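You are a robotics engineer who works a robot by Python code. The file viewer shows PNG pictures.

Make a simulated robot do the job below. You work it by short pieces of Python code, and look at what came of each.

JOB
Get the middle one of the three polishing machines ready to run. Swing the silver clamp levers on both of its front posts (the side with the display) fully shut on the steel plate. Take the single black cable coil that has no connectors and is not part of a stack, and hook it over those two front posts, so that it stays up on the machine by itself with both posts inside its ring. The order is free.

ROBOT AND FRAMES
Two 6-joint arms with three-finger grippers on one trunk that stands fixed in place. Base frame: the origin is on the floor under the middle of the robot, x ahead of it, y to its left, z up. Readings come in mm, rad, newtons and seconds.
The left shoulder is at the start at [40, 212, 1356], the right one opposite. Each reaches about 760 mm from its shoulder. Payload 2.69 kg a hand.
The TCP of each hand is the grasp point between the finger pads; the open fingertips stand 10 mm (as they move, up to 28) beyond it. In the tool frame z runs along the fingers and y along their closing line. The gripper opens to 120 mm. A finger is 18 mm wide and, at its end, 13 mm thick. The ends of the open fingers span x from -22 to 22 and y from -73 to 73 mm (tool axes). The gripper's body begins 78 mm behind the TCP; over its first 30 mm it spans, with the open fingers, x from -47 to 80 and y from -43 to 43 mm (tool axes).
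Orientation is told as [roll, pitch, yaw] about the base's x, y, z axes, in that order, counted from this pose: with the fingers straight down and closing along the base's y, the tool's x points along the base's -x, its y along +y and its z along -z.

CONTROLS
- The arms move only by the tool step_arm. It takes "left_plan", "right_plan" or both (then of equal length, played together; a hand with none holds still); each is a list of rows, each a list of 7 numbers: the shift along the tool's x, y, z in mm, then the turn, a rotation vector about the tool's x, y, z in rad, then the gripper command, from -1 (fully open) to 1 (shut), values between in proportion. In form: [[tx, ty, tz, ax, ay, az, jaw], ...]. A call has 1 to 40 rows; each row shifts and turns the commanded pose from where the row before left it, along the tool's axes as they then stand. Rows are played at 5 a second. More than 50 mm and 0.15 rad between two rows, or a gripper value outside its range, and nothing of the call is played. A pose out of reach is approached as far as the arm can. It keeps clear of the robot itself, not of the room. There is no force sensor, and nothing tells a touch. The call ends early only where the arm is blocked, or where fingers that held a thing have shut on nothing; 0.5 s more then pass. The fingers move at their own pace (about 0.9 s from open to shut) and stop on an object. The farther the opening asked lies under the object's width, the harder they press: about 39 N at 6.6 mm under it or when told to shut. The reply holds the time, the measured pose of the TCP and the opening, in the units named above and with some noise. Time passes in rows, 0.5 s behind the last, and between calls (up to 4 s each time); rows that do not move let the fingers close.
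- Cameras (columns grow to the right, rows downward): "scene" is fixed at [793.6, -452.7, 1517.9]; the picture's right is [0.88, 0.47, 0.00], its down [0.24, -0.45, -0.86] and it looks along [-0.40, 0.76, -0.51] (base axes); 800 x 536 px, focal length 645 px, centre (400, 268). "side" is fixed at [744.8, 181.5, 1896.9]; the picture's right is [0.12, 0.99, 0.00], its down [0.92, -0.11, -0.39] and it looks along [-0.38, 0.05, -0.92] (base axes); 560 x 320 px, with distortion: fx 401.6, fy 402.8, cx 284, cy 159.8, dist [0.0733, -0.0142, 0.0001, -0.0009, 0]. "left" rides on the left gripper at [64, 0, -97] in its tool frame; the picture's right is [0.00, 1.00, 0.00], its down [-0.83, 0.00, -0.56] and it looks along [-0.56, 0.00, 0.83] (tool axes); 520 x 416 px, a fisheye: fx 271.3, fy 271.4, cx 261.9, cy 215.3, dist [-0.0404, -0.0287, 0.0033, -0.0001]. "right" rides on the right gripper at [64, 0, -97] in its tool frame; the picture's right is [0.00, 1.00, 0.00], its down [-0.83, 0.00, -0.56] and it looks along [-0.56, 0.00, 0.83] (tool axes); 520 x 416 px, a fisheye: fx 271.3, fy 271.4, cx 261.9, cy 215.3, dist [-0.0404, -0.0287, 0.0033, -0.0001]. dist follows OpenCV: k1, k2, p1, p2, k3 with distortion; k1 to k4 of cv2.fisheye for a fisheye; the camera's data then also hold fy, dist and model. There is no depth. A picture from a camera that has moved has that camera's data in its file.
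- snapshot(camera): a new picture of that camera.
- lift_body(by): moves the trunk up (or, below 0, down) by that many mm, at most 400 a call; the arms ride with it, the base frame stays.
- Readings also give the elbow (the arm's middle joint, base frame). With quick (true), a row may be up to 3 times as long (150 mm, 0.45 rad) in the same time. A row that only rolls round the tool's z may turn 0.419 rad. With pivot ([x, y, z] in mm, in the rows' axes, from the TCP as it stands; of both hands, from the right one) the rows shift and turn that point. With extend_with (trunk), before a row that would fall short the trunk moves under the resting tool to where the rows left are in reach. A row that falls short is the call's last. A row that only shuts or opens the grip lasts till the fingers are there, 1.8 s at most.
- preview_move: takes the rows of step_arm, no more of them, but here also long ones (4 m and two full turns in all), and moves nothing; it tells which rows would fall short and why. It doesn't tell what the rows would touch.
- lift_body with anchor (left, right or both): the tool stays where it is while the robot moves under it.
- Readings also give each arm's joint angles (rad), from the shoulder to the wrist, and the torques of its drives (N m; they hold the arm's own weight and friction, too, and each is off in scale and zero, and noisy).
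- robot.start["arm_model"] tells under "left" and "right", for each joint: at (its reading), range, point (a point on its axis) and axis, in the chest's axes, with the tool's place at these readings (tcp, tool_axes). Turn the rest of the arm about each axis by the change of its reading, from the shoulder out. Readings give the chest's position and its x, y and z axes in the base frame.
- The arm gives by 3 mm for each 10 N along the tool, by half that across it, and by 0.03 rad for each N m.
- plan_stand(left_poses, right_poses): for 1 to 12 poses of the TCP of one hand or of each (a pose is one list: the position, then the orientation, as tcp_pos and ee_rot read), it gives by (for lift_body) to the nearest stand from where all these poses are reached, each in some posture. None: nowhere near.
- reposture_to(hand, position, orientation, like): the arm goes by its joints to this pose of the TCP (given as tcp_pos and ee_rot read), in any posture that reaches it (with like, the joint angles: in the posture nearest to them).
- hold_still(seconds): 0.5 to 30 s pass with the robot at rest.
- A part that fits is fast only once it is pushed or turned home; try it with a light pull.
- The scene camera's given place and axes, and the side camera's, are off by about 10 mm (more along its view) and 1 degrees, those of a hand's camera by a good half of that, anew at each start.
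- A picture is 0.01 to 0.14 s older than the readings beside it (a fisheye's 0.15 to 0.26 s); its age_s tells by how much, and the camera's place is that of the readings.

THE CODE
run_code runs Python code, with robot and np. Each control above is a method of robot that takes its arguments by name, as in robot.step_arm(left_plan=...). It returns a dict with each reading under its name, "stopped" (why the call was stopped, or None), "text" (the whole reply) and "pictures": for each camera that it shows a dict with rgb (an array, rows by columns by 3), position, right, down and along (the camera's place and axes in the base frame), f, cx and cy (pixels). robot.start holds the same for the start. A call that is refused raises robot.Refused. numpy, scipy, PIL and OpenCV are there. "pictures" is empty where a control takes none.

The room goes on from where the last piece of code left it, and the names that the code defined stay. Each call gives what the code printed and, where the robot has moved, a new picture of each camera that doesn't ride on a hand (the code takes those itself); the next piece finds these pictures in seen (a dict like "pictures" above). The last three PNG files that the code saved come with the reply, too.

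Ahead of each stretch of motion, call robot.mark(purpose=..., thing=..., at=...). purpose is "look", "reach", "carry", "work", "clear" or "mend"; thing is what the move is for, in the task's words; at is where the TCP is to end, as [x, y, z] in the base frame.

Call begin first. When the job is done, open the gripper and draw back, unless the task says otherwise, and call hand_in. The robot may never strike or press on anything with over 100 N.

Request:
begin()

```text
The code runs in /workdir/runs/start0.
time_s: 0.0
left_tcp_pos: [330.6, 449.3, 1265.7]
left_ee_rot: [-0.004, -0.001, 0.0]
left_finger_gap: 120.1
left_joint angles: [-0.15, 2.199, 0.0, 1.688, 2.182, -1.353, 0.096]
left_joint torques: [6.88, 9.06, -0.94, -2.32, 0.03, 0.11, 0.01]
left_elbow: [93.8, 448.1, 1518.0]
right_tcp_pos: [552.1, -211.0, 1136.4]
right_ee_rot: [0.002, 0.0, 0.001]
right_finger_gap: 119.9
right_joint angles: [1.216, 0.0, 0.0, 0.792, 0.0, -2.011, 0.0]
right_joint torques: [17.52, 0.14, 0.89, 4.57, 0.01, -0.17, 0.04]
right_elbow: [325.9, -214.7, 1281.7]
trunk travel left (down, up): [-483.0, 15.0]
chest position: [1.3, -0.2, 1356.3]
chest axes: [[1.0, 0.0, -0.0002], [0.0, 1.0, -0.0002], [0.0002, 0.0002, 1.0]]
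at 0 s; pictures: scene, side
```

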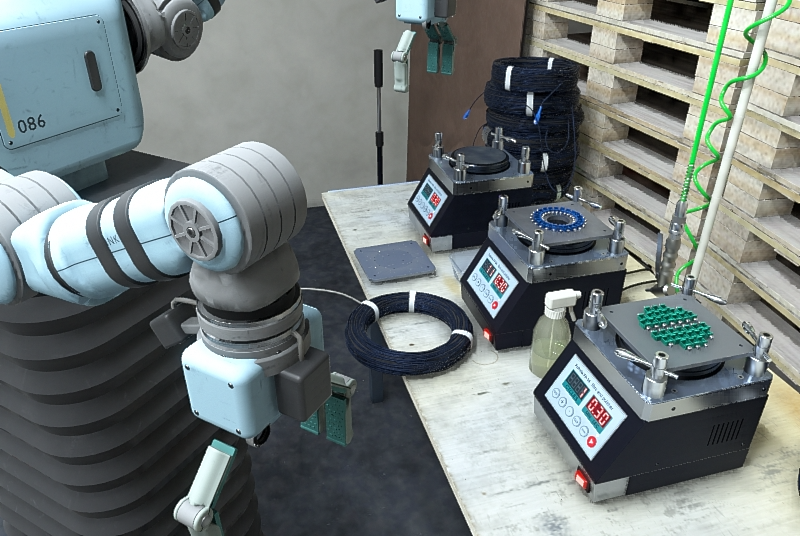

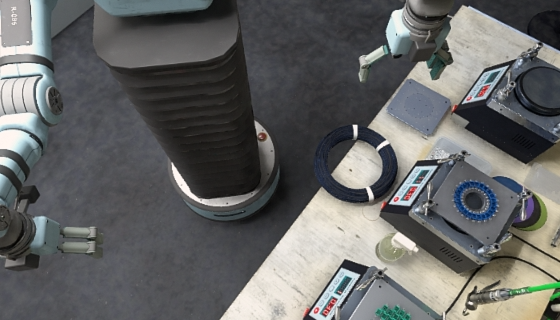

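```python
import numpy as np, cv2
from PIL import Image
print(robot.start.keys())
print(robot.start['arm_model'])
P={}
for c in ['scene','side','left','right']:
    r=robot.snapshot(camera=c)
    P[c]=r['pictures'][c]
    print(c,{k:v for k,v in P[c].items() if k!='rgb'})
def crop(p,box,s,name):
    im=Image.fromarray(p['rgb']).crop(box)
    im=im.resize((int(im.width*s),int(im.height*s)),Image.BICUBIC); im.save(name)
crop(P['scene'],(440,160,660,360),5,'a.png')
crop(P['side'],(300,100,560,290),5,'b.png')
crop(P['left'],(0,0,520,416),2,'c.png')
```

```text
dict_keys(['stopped', 'text', 'time_s', 'left_tcp_pos', 'left_ee_rot', 'left_finger_gap', 'left_joint angles', 'left_joint torques', 'left_elbow', 'right_tcp_pos', 'right_ee_rot', 'right_finger_gap', 'right_joint angles', 'right_joint torques', 'right_elbow', 'trunk travel left (down, up)', 'chest position', 'chest axes', 'pictures', 'arm_model'])
{'left': {'at': [-0.1508, 2.19911, 0.0, 1.68686, 2.18236, -1.35263, 0.09617], 'range': [[-1.15192, 2.96706], [-0.40143, 2.56563], [0.0, 0.0], [0.03491, 2.51327], [-2.86234, 2.86234], [-2.00713, 2.00713], [-3.00197, 3.00197]], 'point': [[39.7, 147.1, 0.1], [39.7, 211.8, 0.1], [47.5, 282.9, 51.3], [93.0, 448.9, 166.4], [172.9, 464.0, 165.4], [330.7, 448.8, 130.2], [330.7, 448.8, 75.2]], 'axis': [[0.0, -1.0, -0.0002], [0.9887, 0.0, -0.15], [0.0, 0.0, 0.0], [-0.1214, 0.5879, -0.7998], [-0.9718, 0.0937, 0.2164], [-0.0958, -0.9954, 0.0007], [0.0, 0.0007, 1.0]], 'slides': [False, False, False, False, False, False, False], 'tcp': [330.8, 448.7, -90.2], 'tool_axes': [[-1.0, -0.0002, 0.0], [-0.0002, 1.0, -0.0007], [0.0, -0.0007, -1.0]]}, 'right': {'at': [1.21719, 0.0, 0.0, 0.7922, -0.00017, -2.00992, -0.00035], 'range': [[-1.15192, 2.96706], [-0.40143, 2.56563], [0.0, 0.0], [0.03491,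 2.51327], [-2.86234, 2.86234], [-2.00713, 2.00713], [-3.00197, 3.00197]], 'point': [[39.7, -147.6, 0.1], [39.7, -212.3, 0.1], [122.3, -212.3, -30.4], [324.4, -212.3, -75.4], [405.3, -212.3, -68.0], [552.4, -212.3, 1.0], [552.4, -212.3, -54.0]], 'axis': [[0.0, -1.0, -0.0002], [-0.3461, 0.0002, -0.9382], [0.0, 0.0, 0.0], [0.0, -1.0, -0.0002], [0.9053, -0.0001, 0.4249], [-0.0001, -1.0, 0.0], [-0.0004, 0.0, -1.0]], 'slides': [False, False, False, False, False, False, False], 'tcp': [552.3, -212.3, -219.4], 'tool_axes': [[-1.0, -0.0002, 0.0004], [-0.0002, 1.0, 0.0], [-0.0004, 0.0, -1.0]]}}
scene {'position': array([ 793.6, -452.7, 1517.9]), 'right': array([0.8828, 0.4697, 0.    ]), 'down': array([ 0.239 , -0.4493, -0.8608]), 'along': array([-0.4043,  0.76  , -0.5089]), 'f': 645.2, 'cx': 400.0, 'cy': 268.0, 'age_s': 0.021}
side {'position': array([ 744.8,  181.5, 1896.9]), 'right': array([0.1209, 0.9927, 0.    ]), 'down': array([ 0.9151, -0.1115, -0.3876]), 'along': array([-0.3847,  0.0469, -0.9218]), 'f': 401.6, 'cx': 284.0, 'cy': 159.8, 'fy': 402.8, 'dist': array([ 0.0733, -0.0142,  0.0001, -0.0009,  0.    ]), 'model': 'radial', 'age_s': 0.024}
left {'position': array([ 265.9,  451.5, 1362.5]), 'right': array([ 4.5e-03,  1.0e+00, -6.0e-04]), 'down': array([ 0.8317, -0.0035,  0.5552]), 'along': array([ 0.5552, -0.0029, -0.8317]), 'f': 271.3, 'cx': 261.9, 'cy': 215.3, 'fy': 271.4, 'dist': array([-0.0404, -0.0287,  0.0033, -0.0001]), 'model': 'fisheye', 'age_s': 0.205}
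right {'position': array([ 489.1, -211.4, 1231.6]), 'right': array([-0.0044,  1.    , -0.001 ]), 'down': array([0.8318, 0.0042, 0.5551]), 'along': array([ 0.5552,  0.0017, -0.8318]), 'f': 271.3, 'cx': 261.9, 'cy': 215.3, 'fy': 271.4, 'dist': array([-0.0404, -0.0287,  0.0033, -0.0001]), 'model': 'fisheye', 'age_s': 0.223}
at 0 s; pictures: a.png, b.png, c.png
```

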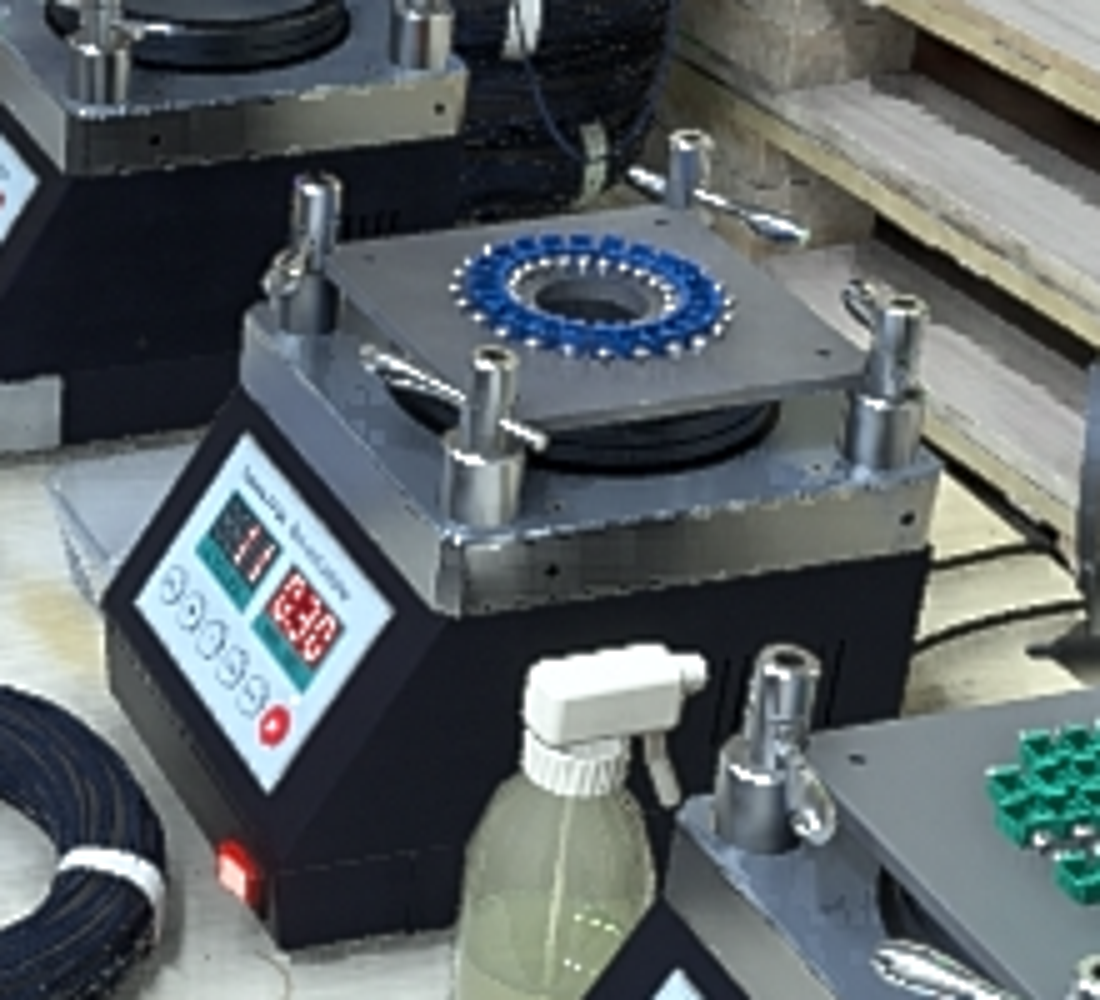

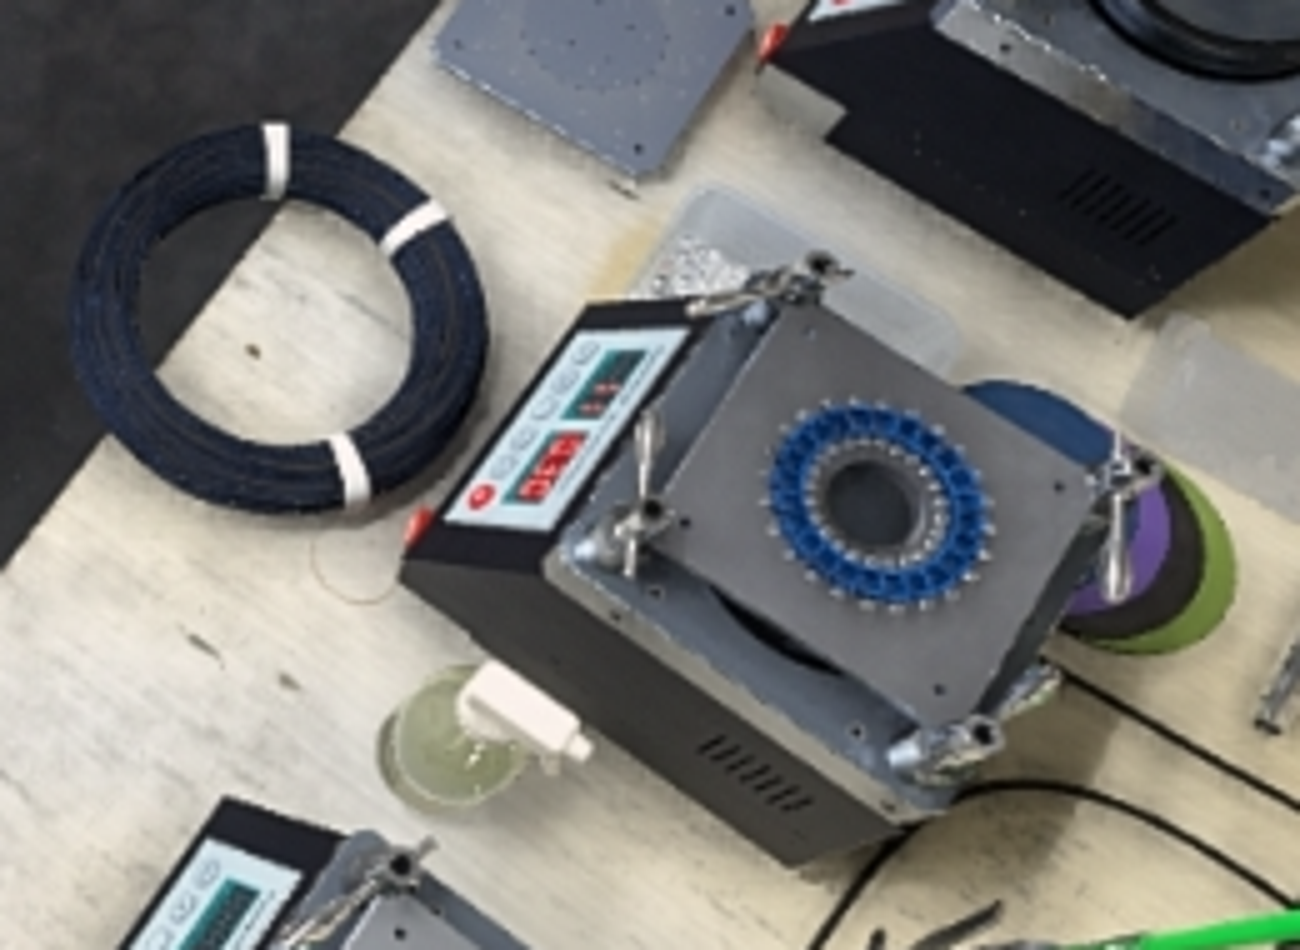

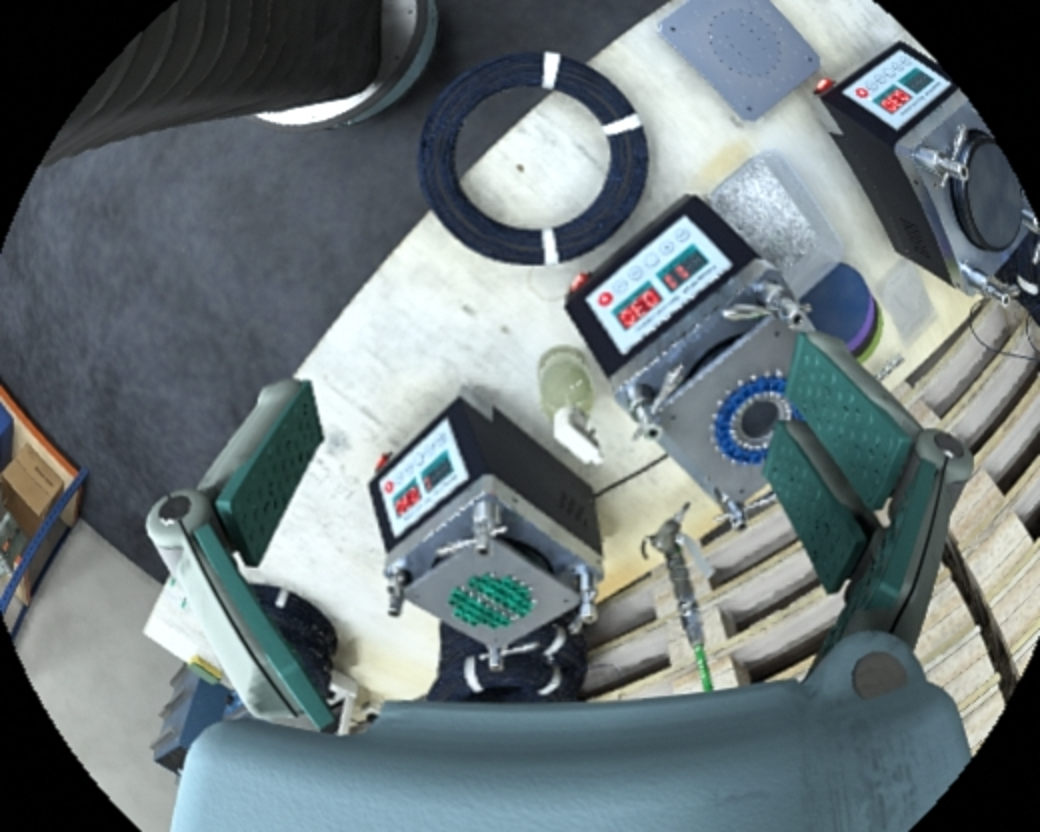

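```python
from PIL import ImageDraw
def ray(p,u,v):
    fx=p['f'];fy=p.get('fy',fx)
    K=np.array([[fx,0,p['cx']],[0,fy,p['cy']],[0,0,1.]])
    pt=np.array([[[u,v]]],float)
    if p.get('model')=='fisheye': x,y=cv2.fisheye.undistortPoints(pt,K,np.array(p['dist']))[0,0]
    elif 'dist' in p: x,y=cv2.undistortPoints(pt,K,np.array(p['dist']))[0,0]
    else: x,y=(u-p['cx'])/fx,(v-p['cy'])/fy
    d=x*np.array(p['right'])+y*np.array(p['down'])+np.array(p['along'])
    return np.array(p['position'],float),d/np.linalg.norm(d)
def proj(p,X):
    X=np.atleast_2d(np.array(X,float))-p['position']
    c=np.stack([X@p['right'],X@p['down'],X@p['along']],1)
    fx=p['f'];fy=p.get('fy',fx)
    if p.get('model')=='fisheye':
        r=np.hypot(c[:,0],c[:,1]);th=np.arctan2(r,c[:,2]);k=p['dist']
        td=th*(1+k[0]*th**2+k[1]*th**4+k[2]*th**6+k[3]*th**8)
        x=c[:,0]/np.maximum(r,1e-9)*td;y=c[:,1]/np.maximum(r,1e-9)*td
    else:
        x=c[:,0]/c[:,2];y=c[:,1]/c[:,2]
        if 'dist' in p:
            k1,k2,p1,p2,k3=p['dist'];r2=x*x+y*y;s=1+k1*r2+k2*r2**2+k3*r2**3
            x,y=x*s+2*p1*x*y+p2*(r2+2*x*x),y*s+p1*(r2+2*y*y)+2*p2*x*y
    return np.stack([fx*x+p['cx'],fy*y+p['cy']],1)
def tri(obs):
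    A=np.zeros((3,3));b=np.zeros(3);R=[]
    for p,u,v in obs:
        o,d=ray(p,u,v);M=np.eye(3)-np.outer(d,d);A+=M;b+=M@o;R.append((o,M))
    X=np.linalg.solve(A,b)
    return X,[round(float(np.linalg.norm(M@(X-o))),1) for o,M in R]
def onz(p,u,v,z):
    o,d=ray(p,u,v);return o+d*(z-o[2])/d[2]
def gcrop(p,box,s,name,step=10,pts=None):
    im=Image.fromarray(p['rgb']).crop(box)
    im=im.resize((int(im.width*s),int(im.height*s)),Image.BICUBIC)
    d=ImageDraw.Draw(im)
    for u in range((box[0]//step+1)*step,box[2],step):
        x=(u+.5-box[0])*s; d.line([x,0,x,8],fill='yellow'); d.text((x+2,8),str(u),fill='yellow')
    for v in range((box[1]//step+1)*step,box[3],step):
        y=(v+.5-box[1])*s; d.line([0,y,8,y],fill='yellow'); d.text((10,y-4),str(v),fill='yellow')
    if pts is not None:
        for u,v in proj(p,pts):
            x=(u+.5-box[0])*s;y=(v+.5-box[1])*s;d.ellipse([x-2,y-2,x+2,y+2],fill='red')
    im.save(name)
def avg(c,n=8):
    L=[robot.snapshot(camera=c)['pictures'][c] for i in range(n)]
    p=dict(L[0]);p['rgb']=np.mean([l['rgb'] for l in L],0).round().astype(np.uint8)
    for k in ['position','right','down','along']: p[k]=np.mean([l[k] for l in L],0)
    return p
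for c in ['scene','side','left','right']: P[c]=avg(c)
gcrop(P['left'],(290,120,430,280),7,'a.png')
gcrop(P['scene'],(560,260,800,420),5,'b.png')
gcrop(P['right'],(0,0,520,416),2,'c.png',50)
```

```text
at 0 s; pictures: a.png, b.png, c.png
```

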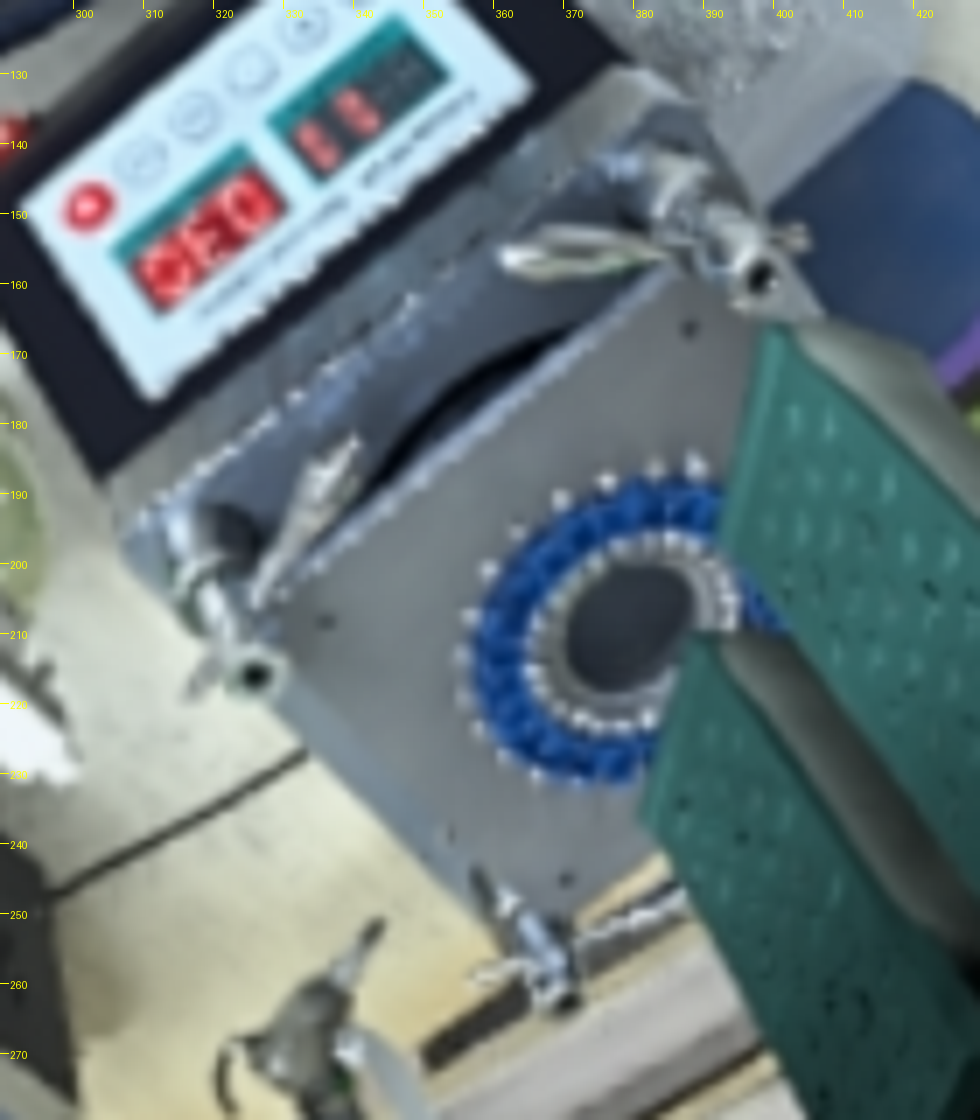

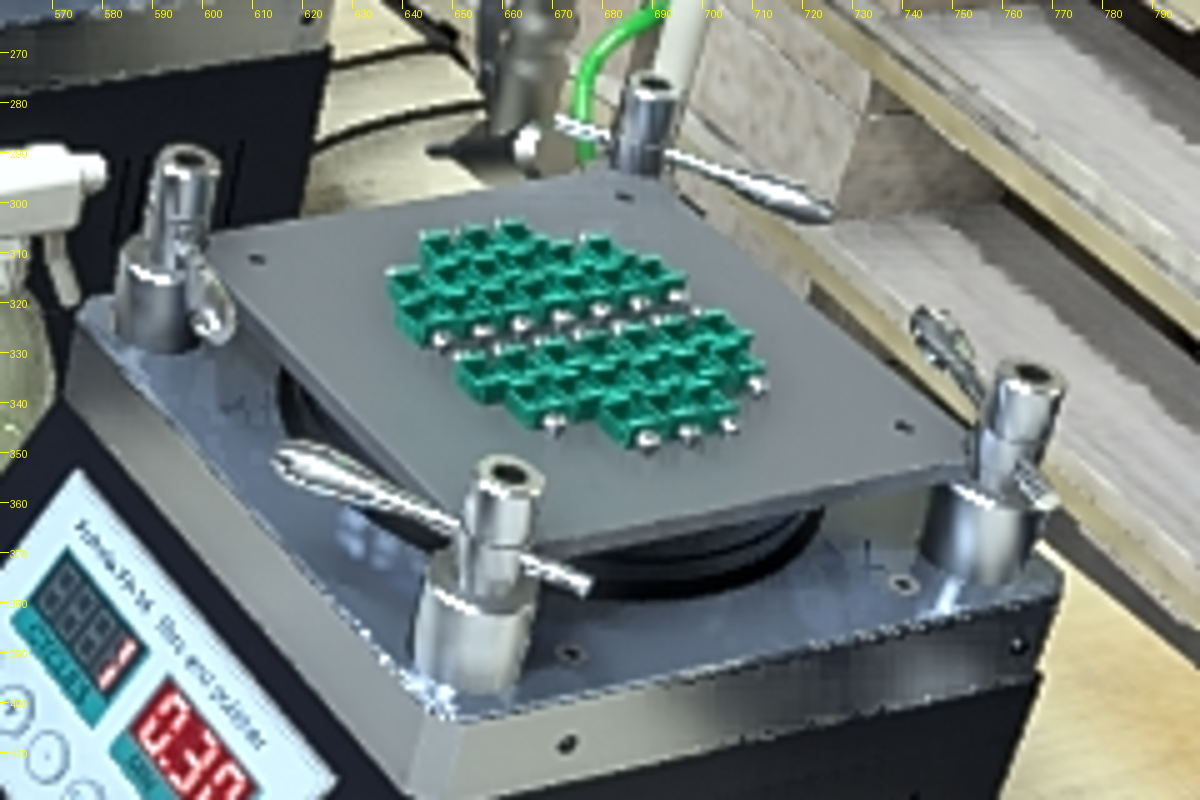

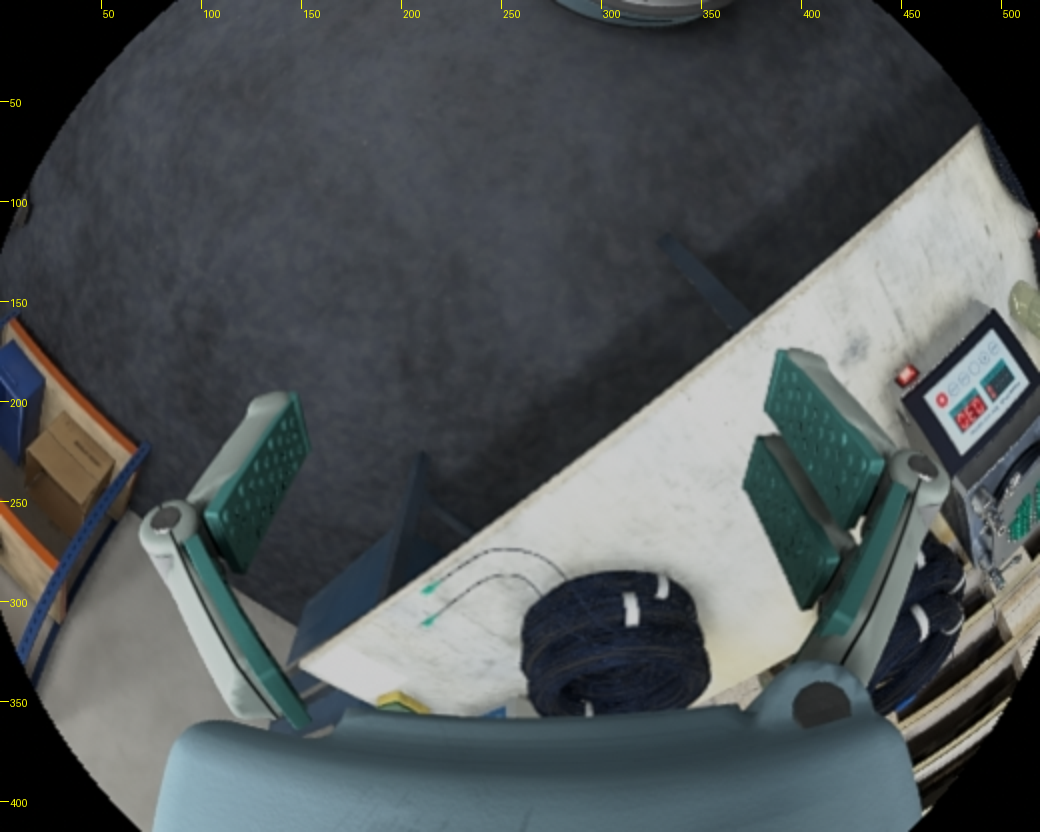

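```python
gcrop(P['scene'],(480,175,640,295),8,'a.png')
gcrop(P['side'],(400,140,545,275),8,'b.png')
gcrop(P['scene'],(400,110,550,210),8,'c.png')
```

```text
at 0 s; pictures: a.png, b.png, c.png
```

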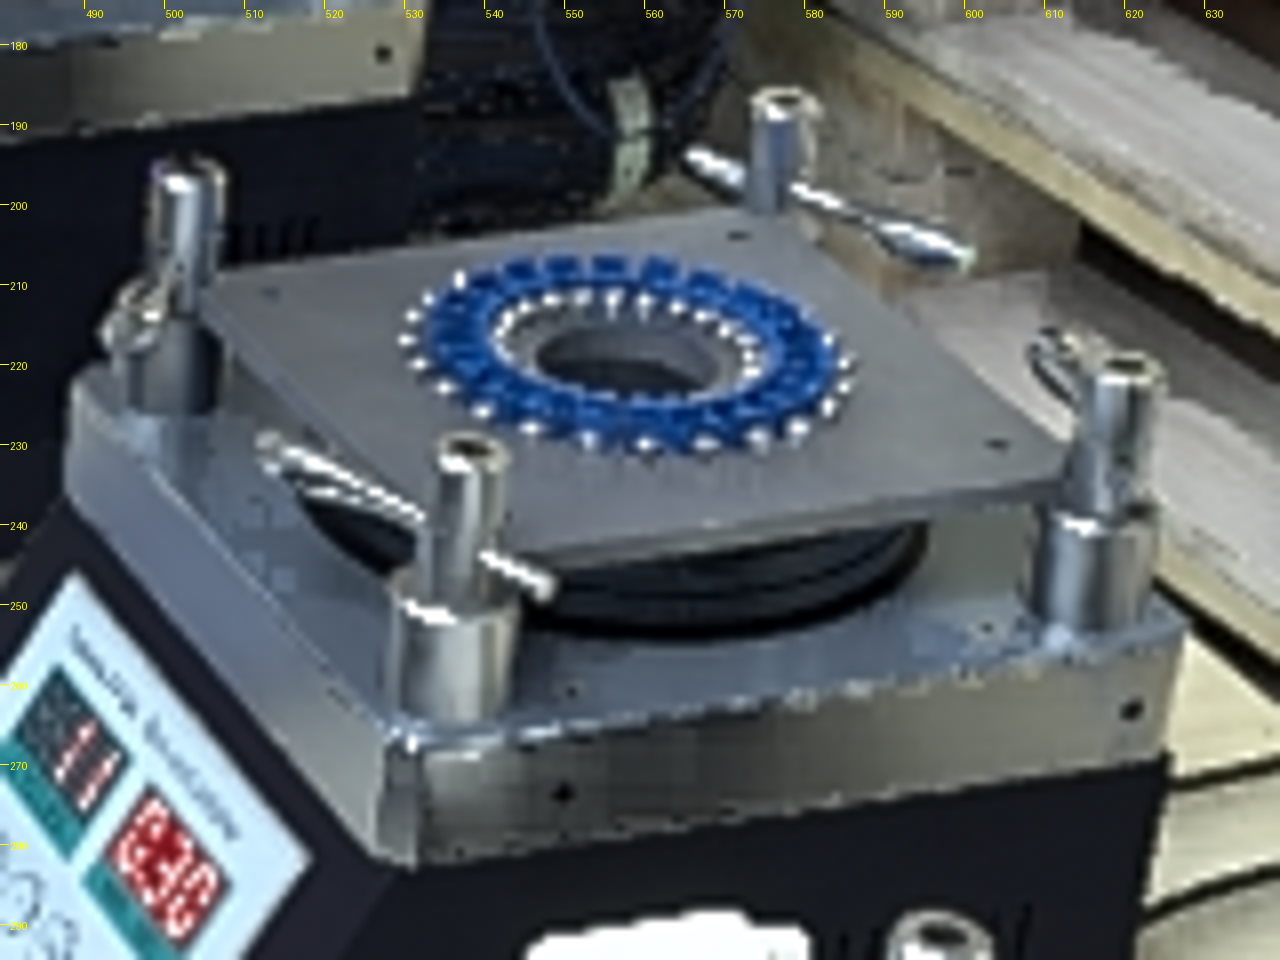

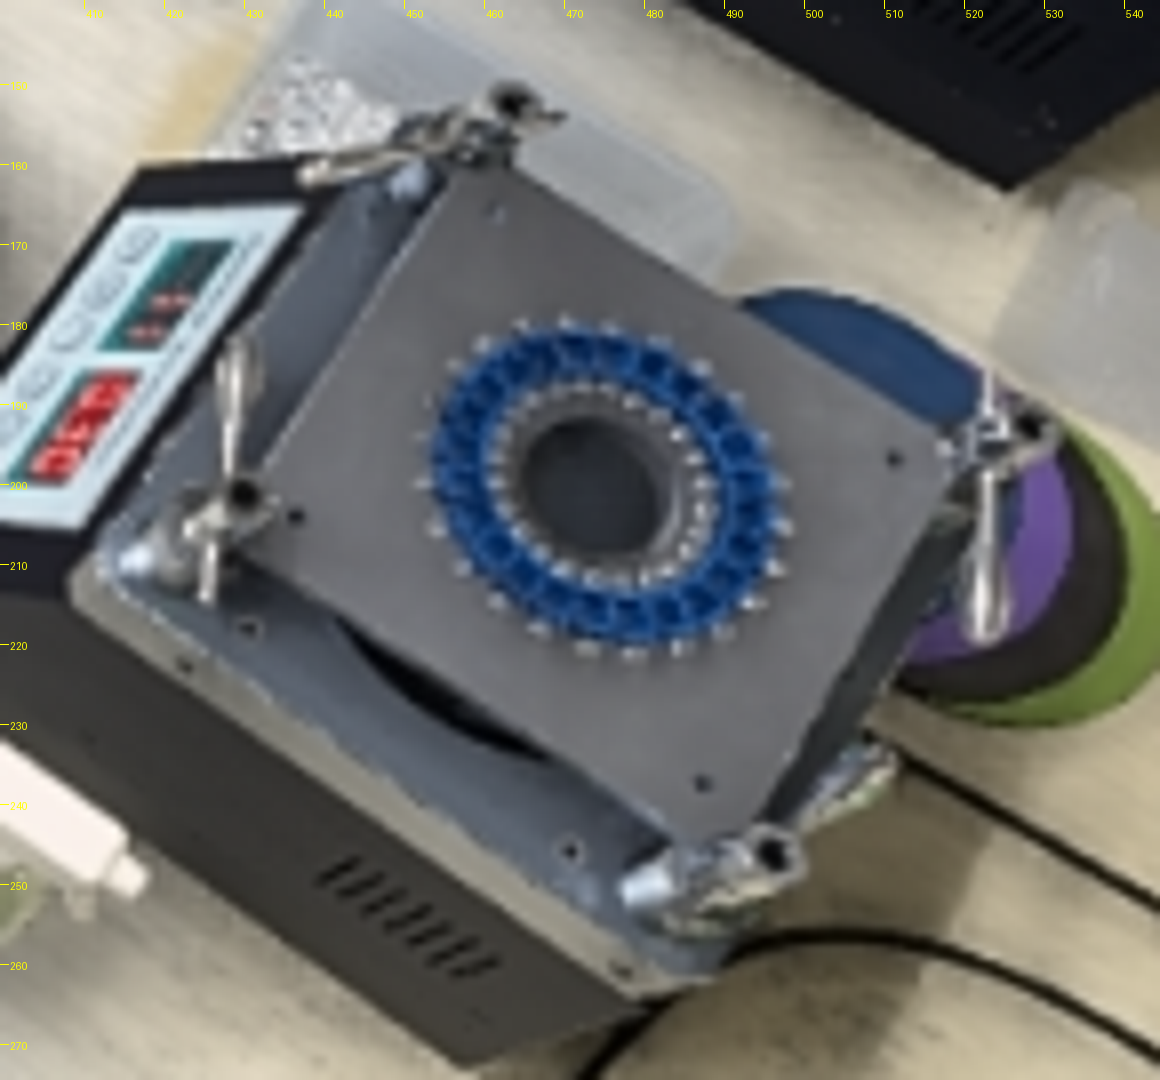

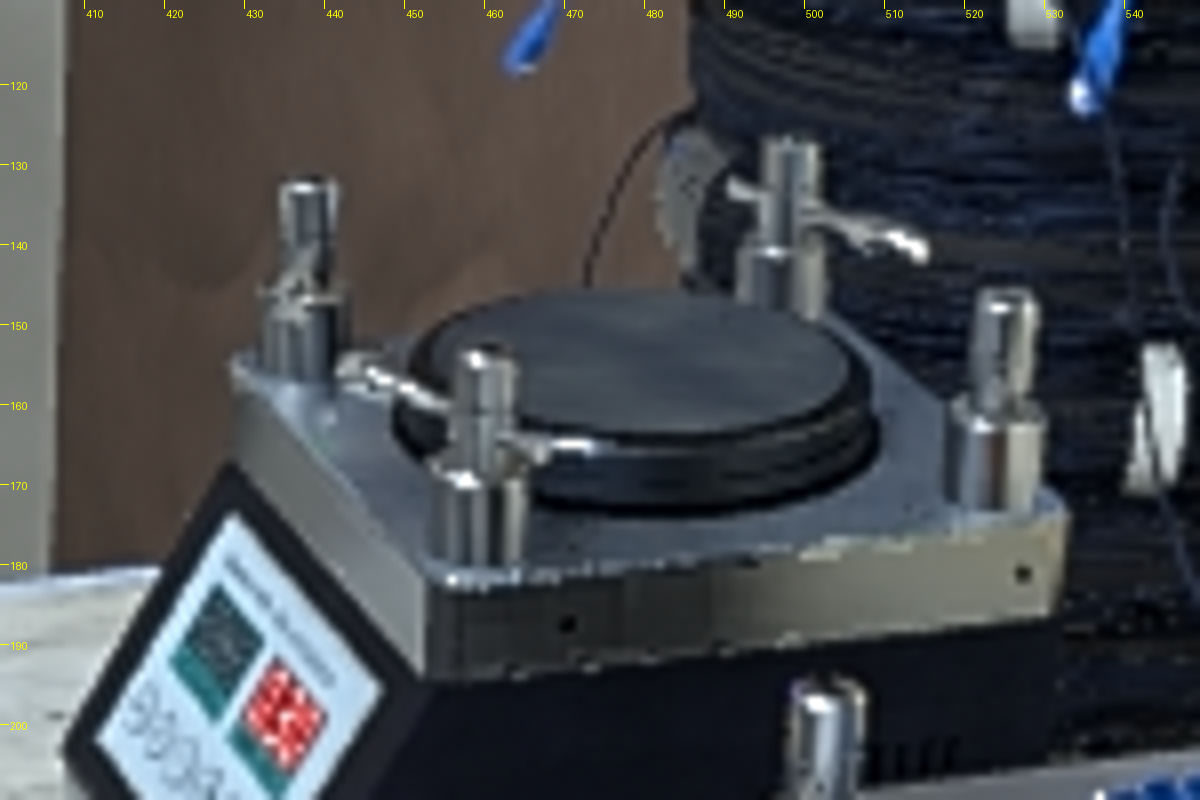

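```python
OB={
'A':{'scene':(538.9,230.75),'side':(430,201.25),'left':(325.9,216.1)},
'B':{'scene':(502.9,195.75),'side':(463.6,152.25),'left':(398.1,159.1)},
'C':{'scene':(620.25,220.25),'side':(496.1,246),'left':(370.2,262.4)},
'D':{'scene':(577.75,187),'side':(528.4,192.9)},
'At':{'scene':(512.25,229.9),'side':(429.25,182),'left':(339.8,183.1)},
'An':{'scene':(548.5,248),'side':(425.4,214.9),'left':(316.9,218.8)},
'Bt':{'scene':(494.75,216.75),'side':(436.75,161.5),'left':(361.2,156.6)},
'Bn':{'side':(470.1,153.9),'left':(405.2,153.5)},
'hA':{'side':(436.4,204),'left':(336.1,208.2)},
'hB':{'scene':(513.4,211),'side':(461.4,165.75),'left':(387.9,166.4)},
'hC':{'scene':(604.1,229.9),'side':(487.4,237.4),'left':(370.5,245.1)},
'hD':{'scene':(571.75,203.9),'side':(511.25,196.9)},
'Dt':{'scene':(601,207),'side':(522.6,219.75)},
}
for k,o in OB.items():
    X,e=tri([(P[c],*uv) for c,uv in o.items()]);print(k,X.round(1),e)
gcrop(P['scene'],(330,225,530,385),6,'a.png')
gcrop(P['side'],(300,65,480,235),6,'b.png')
gcrop(P['left'],(195,0,425,195),6,'c.png')
```

```text
A [520.4 557.2 991.2] [13.2, 10.6, 4.1]
B [410.2 669.  992.4] [14.8, 11.2, 4.6]
C [637.5 672.1 988.4] [14.1, 11.3, 3.7]
D [532.7 773.7 999.5] [13.0, 13.0]
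At [466.8 577.7 971.2] [12.0, 10.4, 4.1]
An [544.  548.5 965.7] [12.8, 9.8, 4.5]
Bt [418.1 608.7 973.6] [14.2, 10.9, 5.1]
Bn [399.9 688.7 976.3] [2.1, 2.1]
hA [513.6 578.  968. ] [3.2, 3.2]
hB [435.2 666.9 965.8] [14.8, 11.4, 4.3]
hC [612.5 674.  962. ] [13.6, 10.9, 3.5]
hD [530.7 750.1 971.5] [13.1, 13.1]
Dt [587.1 754.3 975. ] [13.2, 13.2]
at 0 s; pictures: a.png, b.png, c.png
```

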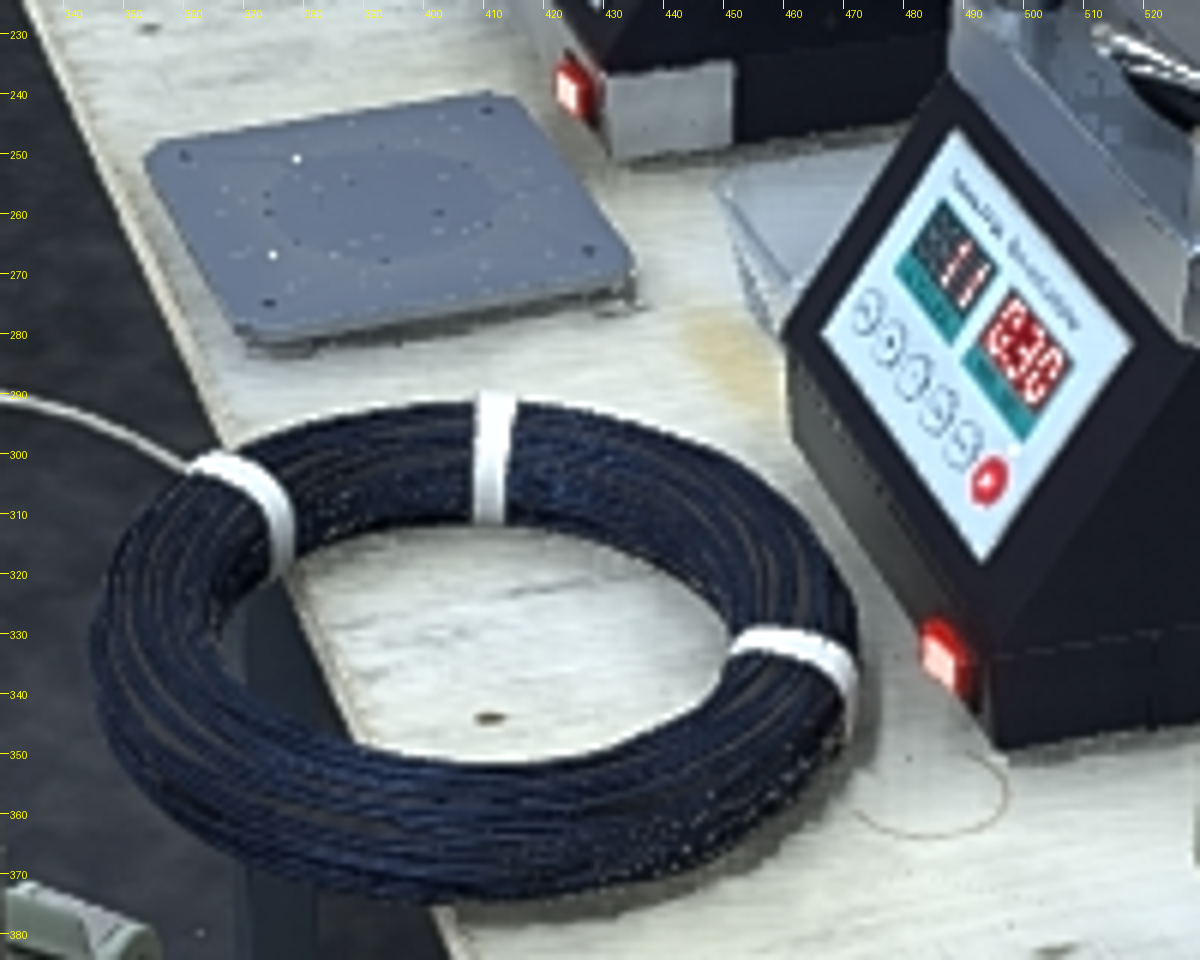

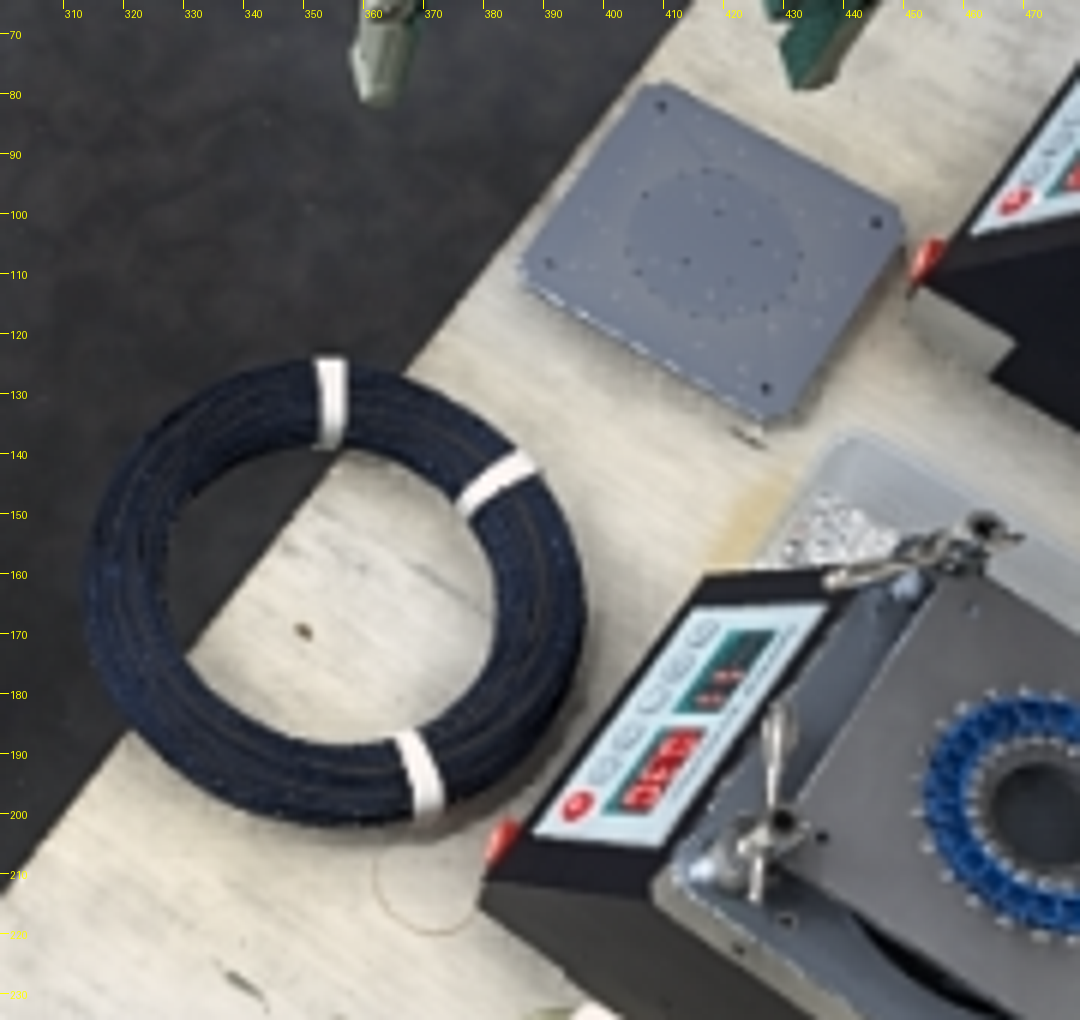

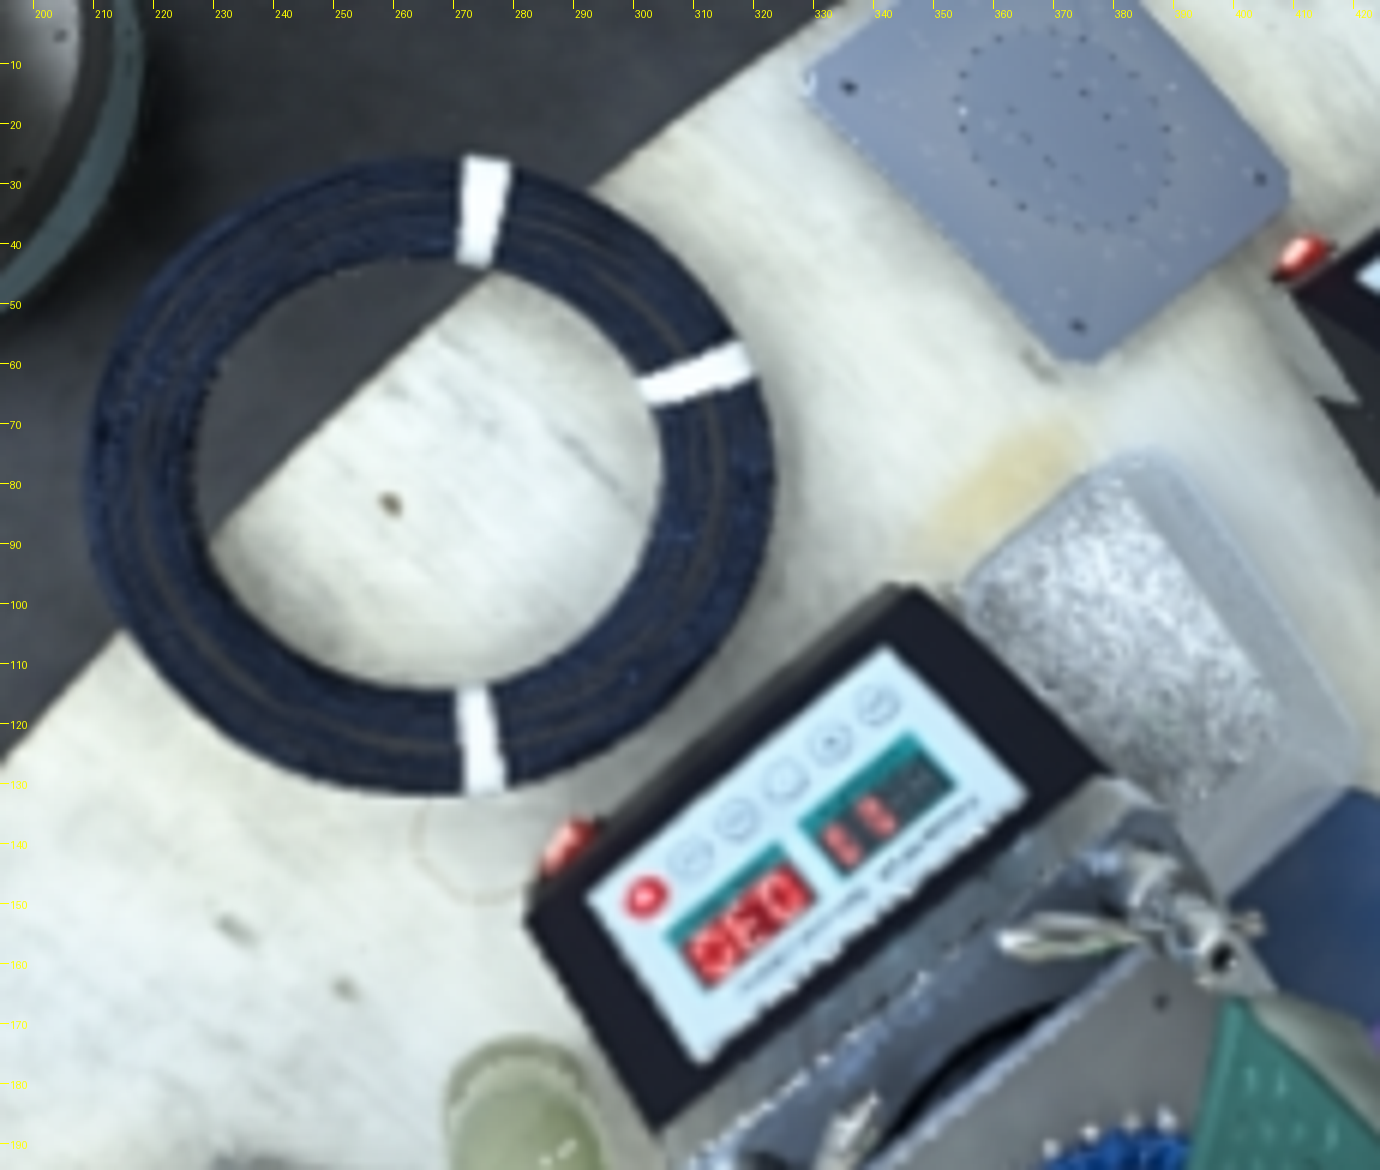

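```python
OB.update({
'knot':{'scene':(411.2,344.2),'side':(350,169.7),'left':(259.5,83.5)},
'p1':{'scene':(374.2,275),'side':(391,108.3),'left':(336,14)},
'p2':{'scene':(427.5,266.2),'side':(427.2,129.2),'left':(374.2,53.8)},
'p3':{'scene':(410.7,242.8),'side':(445.7,101.5),'left':(404.5,29.2)},
'p4':{'scene':(360.3,250.5),'side':(409.7,82.2)},
'red':{'scene':(494.3,304.7),'side':(395.7,198.7),'left':(302,149)},
'd1':{'scene':(493.2,318.7),'side':(388,203.7),'left':(292.2,149.3)},
'd2':{'scene':(518.7,282),'side':(409.5,205.5),'left':(311.7,177.2)},
'd3':{'scene':(488.8,245.7),'side':(438.2,165),'left':(366.2,132)},
'd4':{'scene':(466.3,280),'side':(414.8,165.3),'left':(342.2,107)},
})
gcrop(P['scene'],(520,270,790,510),4.5,'a.png')
gcrop(P['side'],(295,230,455,320),8,'b.png')
gcrop(P['left'],(175,190,315,345),7,'c.png')
```

```text
at 0 s; pictures: a.png, b.png, c.png
```

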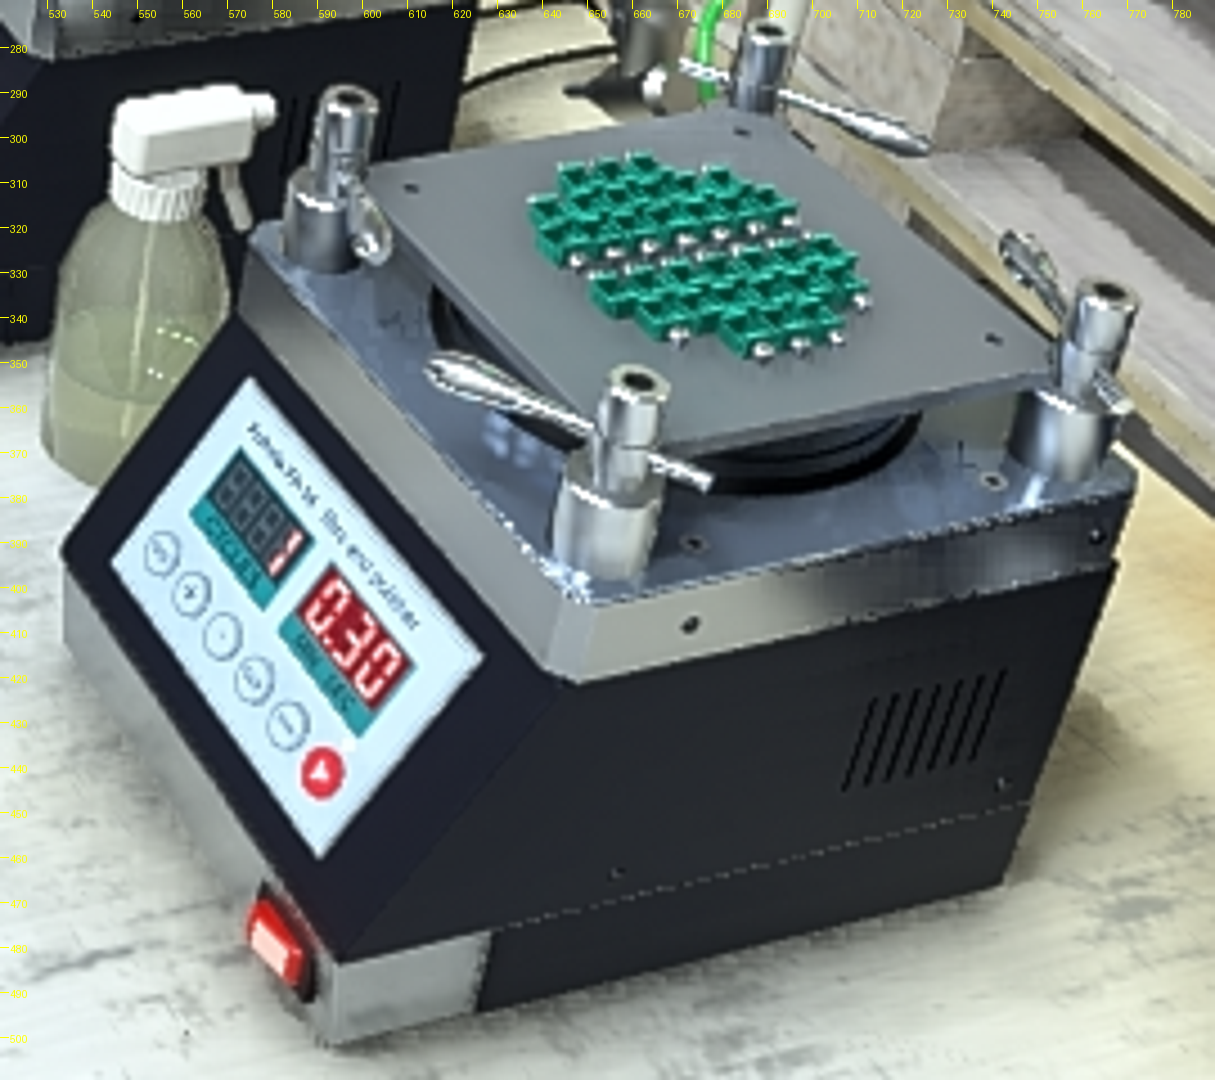

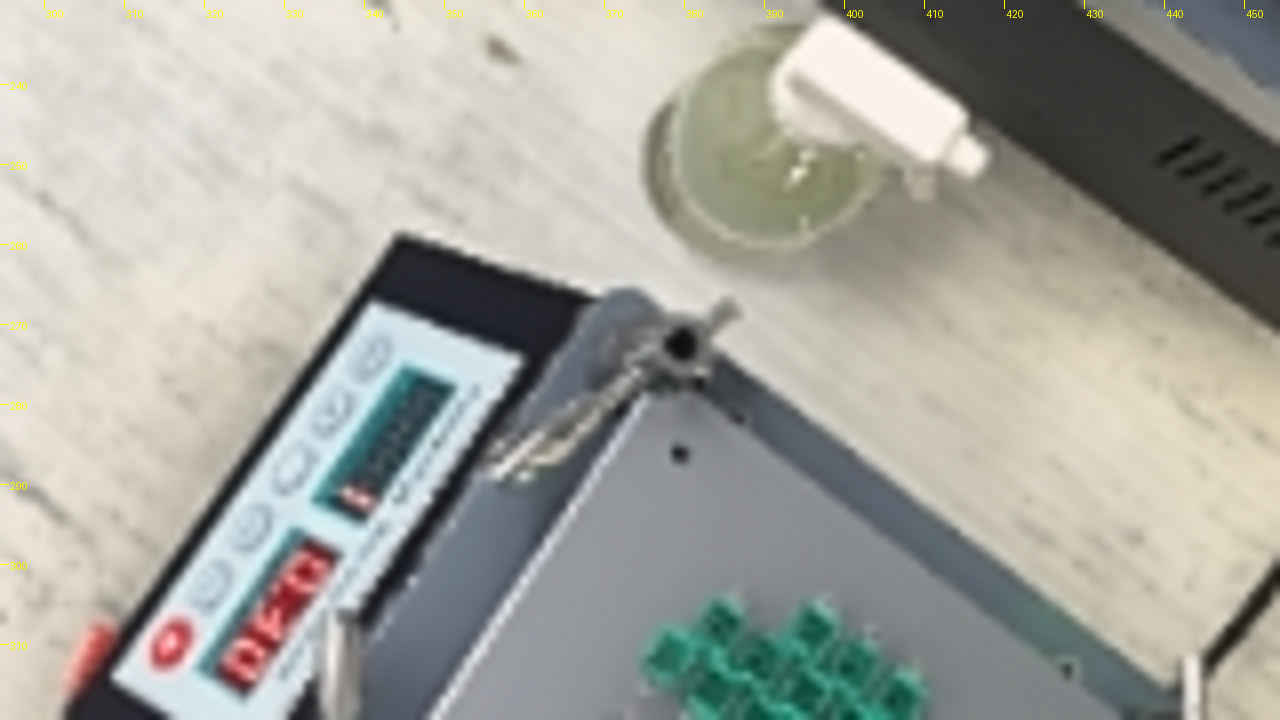

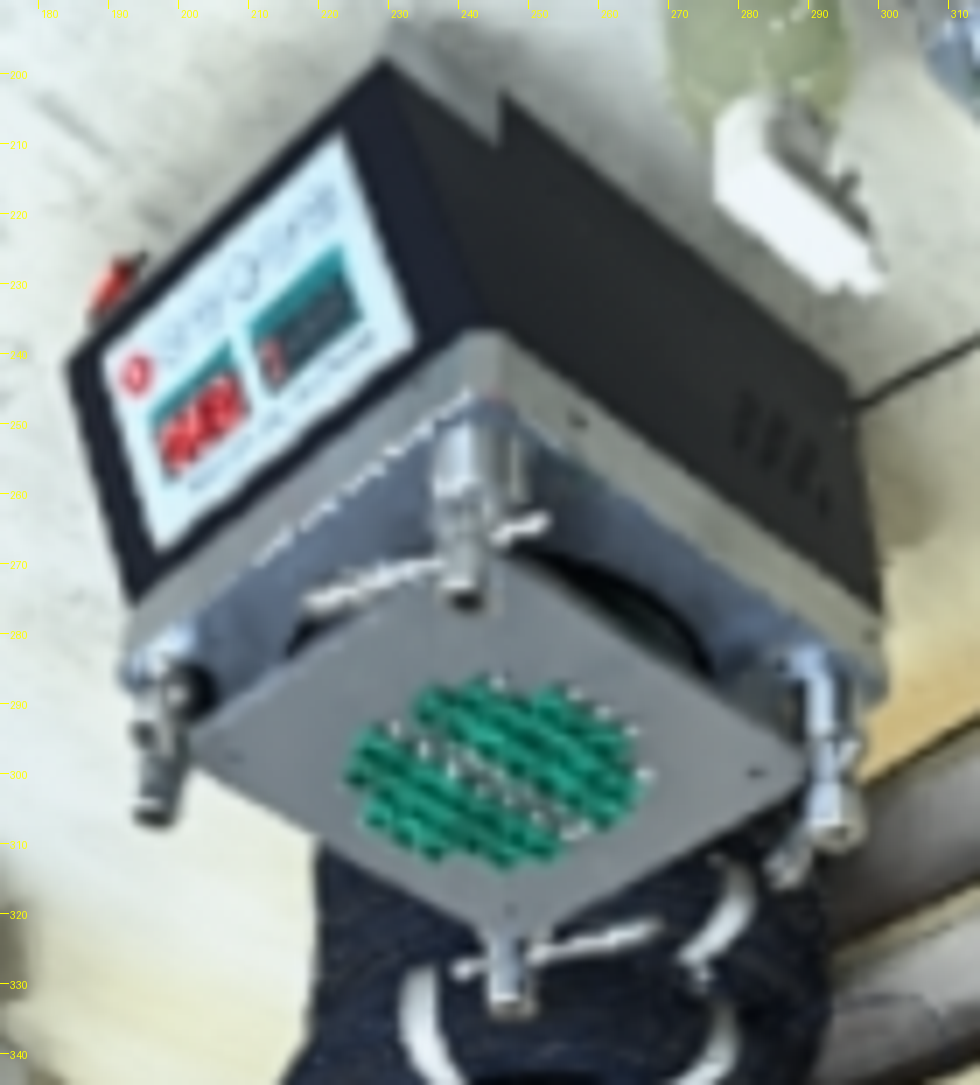

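```python
gcrop(P['scene'],(370,0,480,110),8,'a.png')
gcrop(P['side'],(345,0,465,95),8,'b.png')
gcrop(P['right'],(430,130,520,310),6,'c.png')
```

```text
at 0 s; pictures: a.png, b.png, c.png
```

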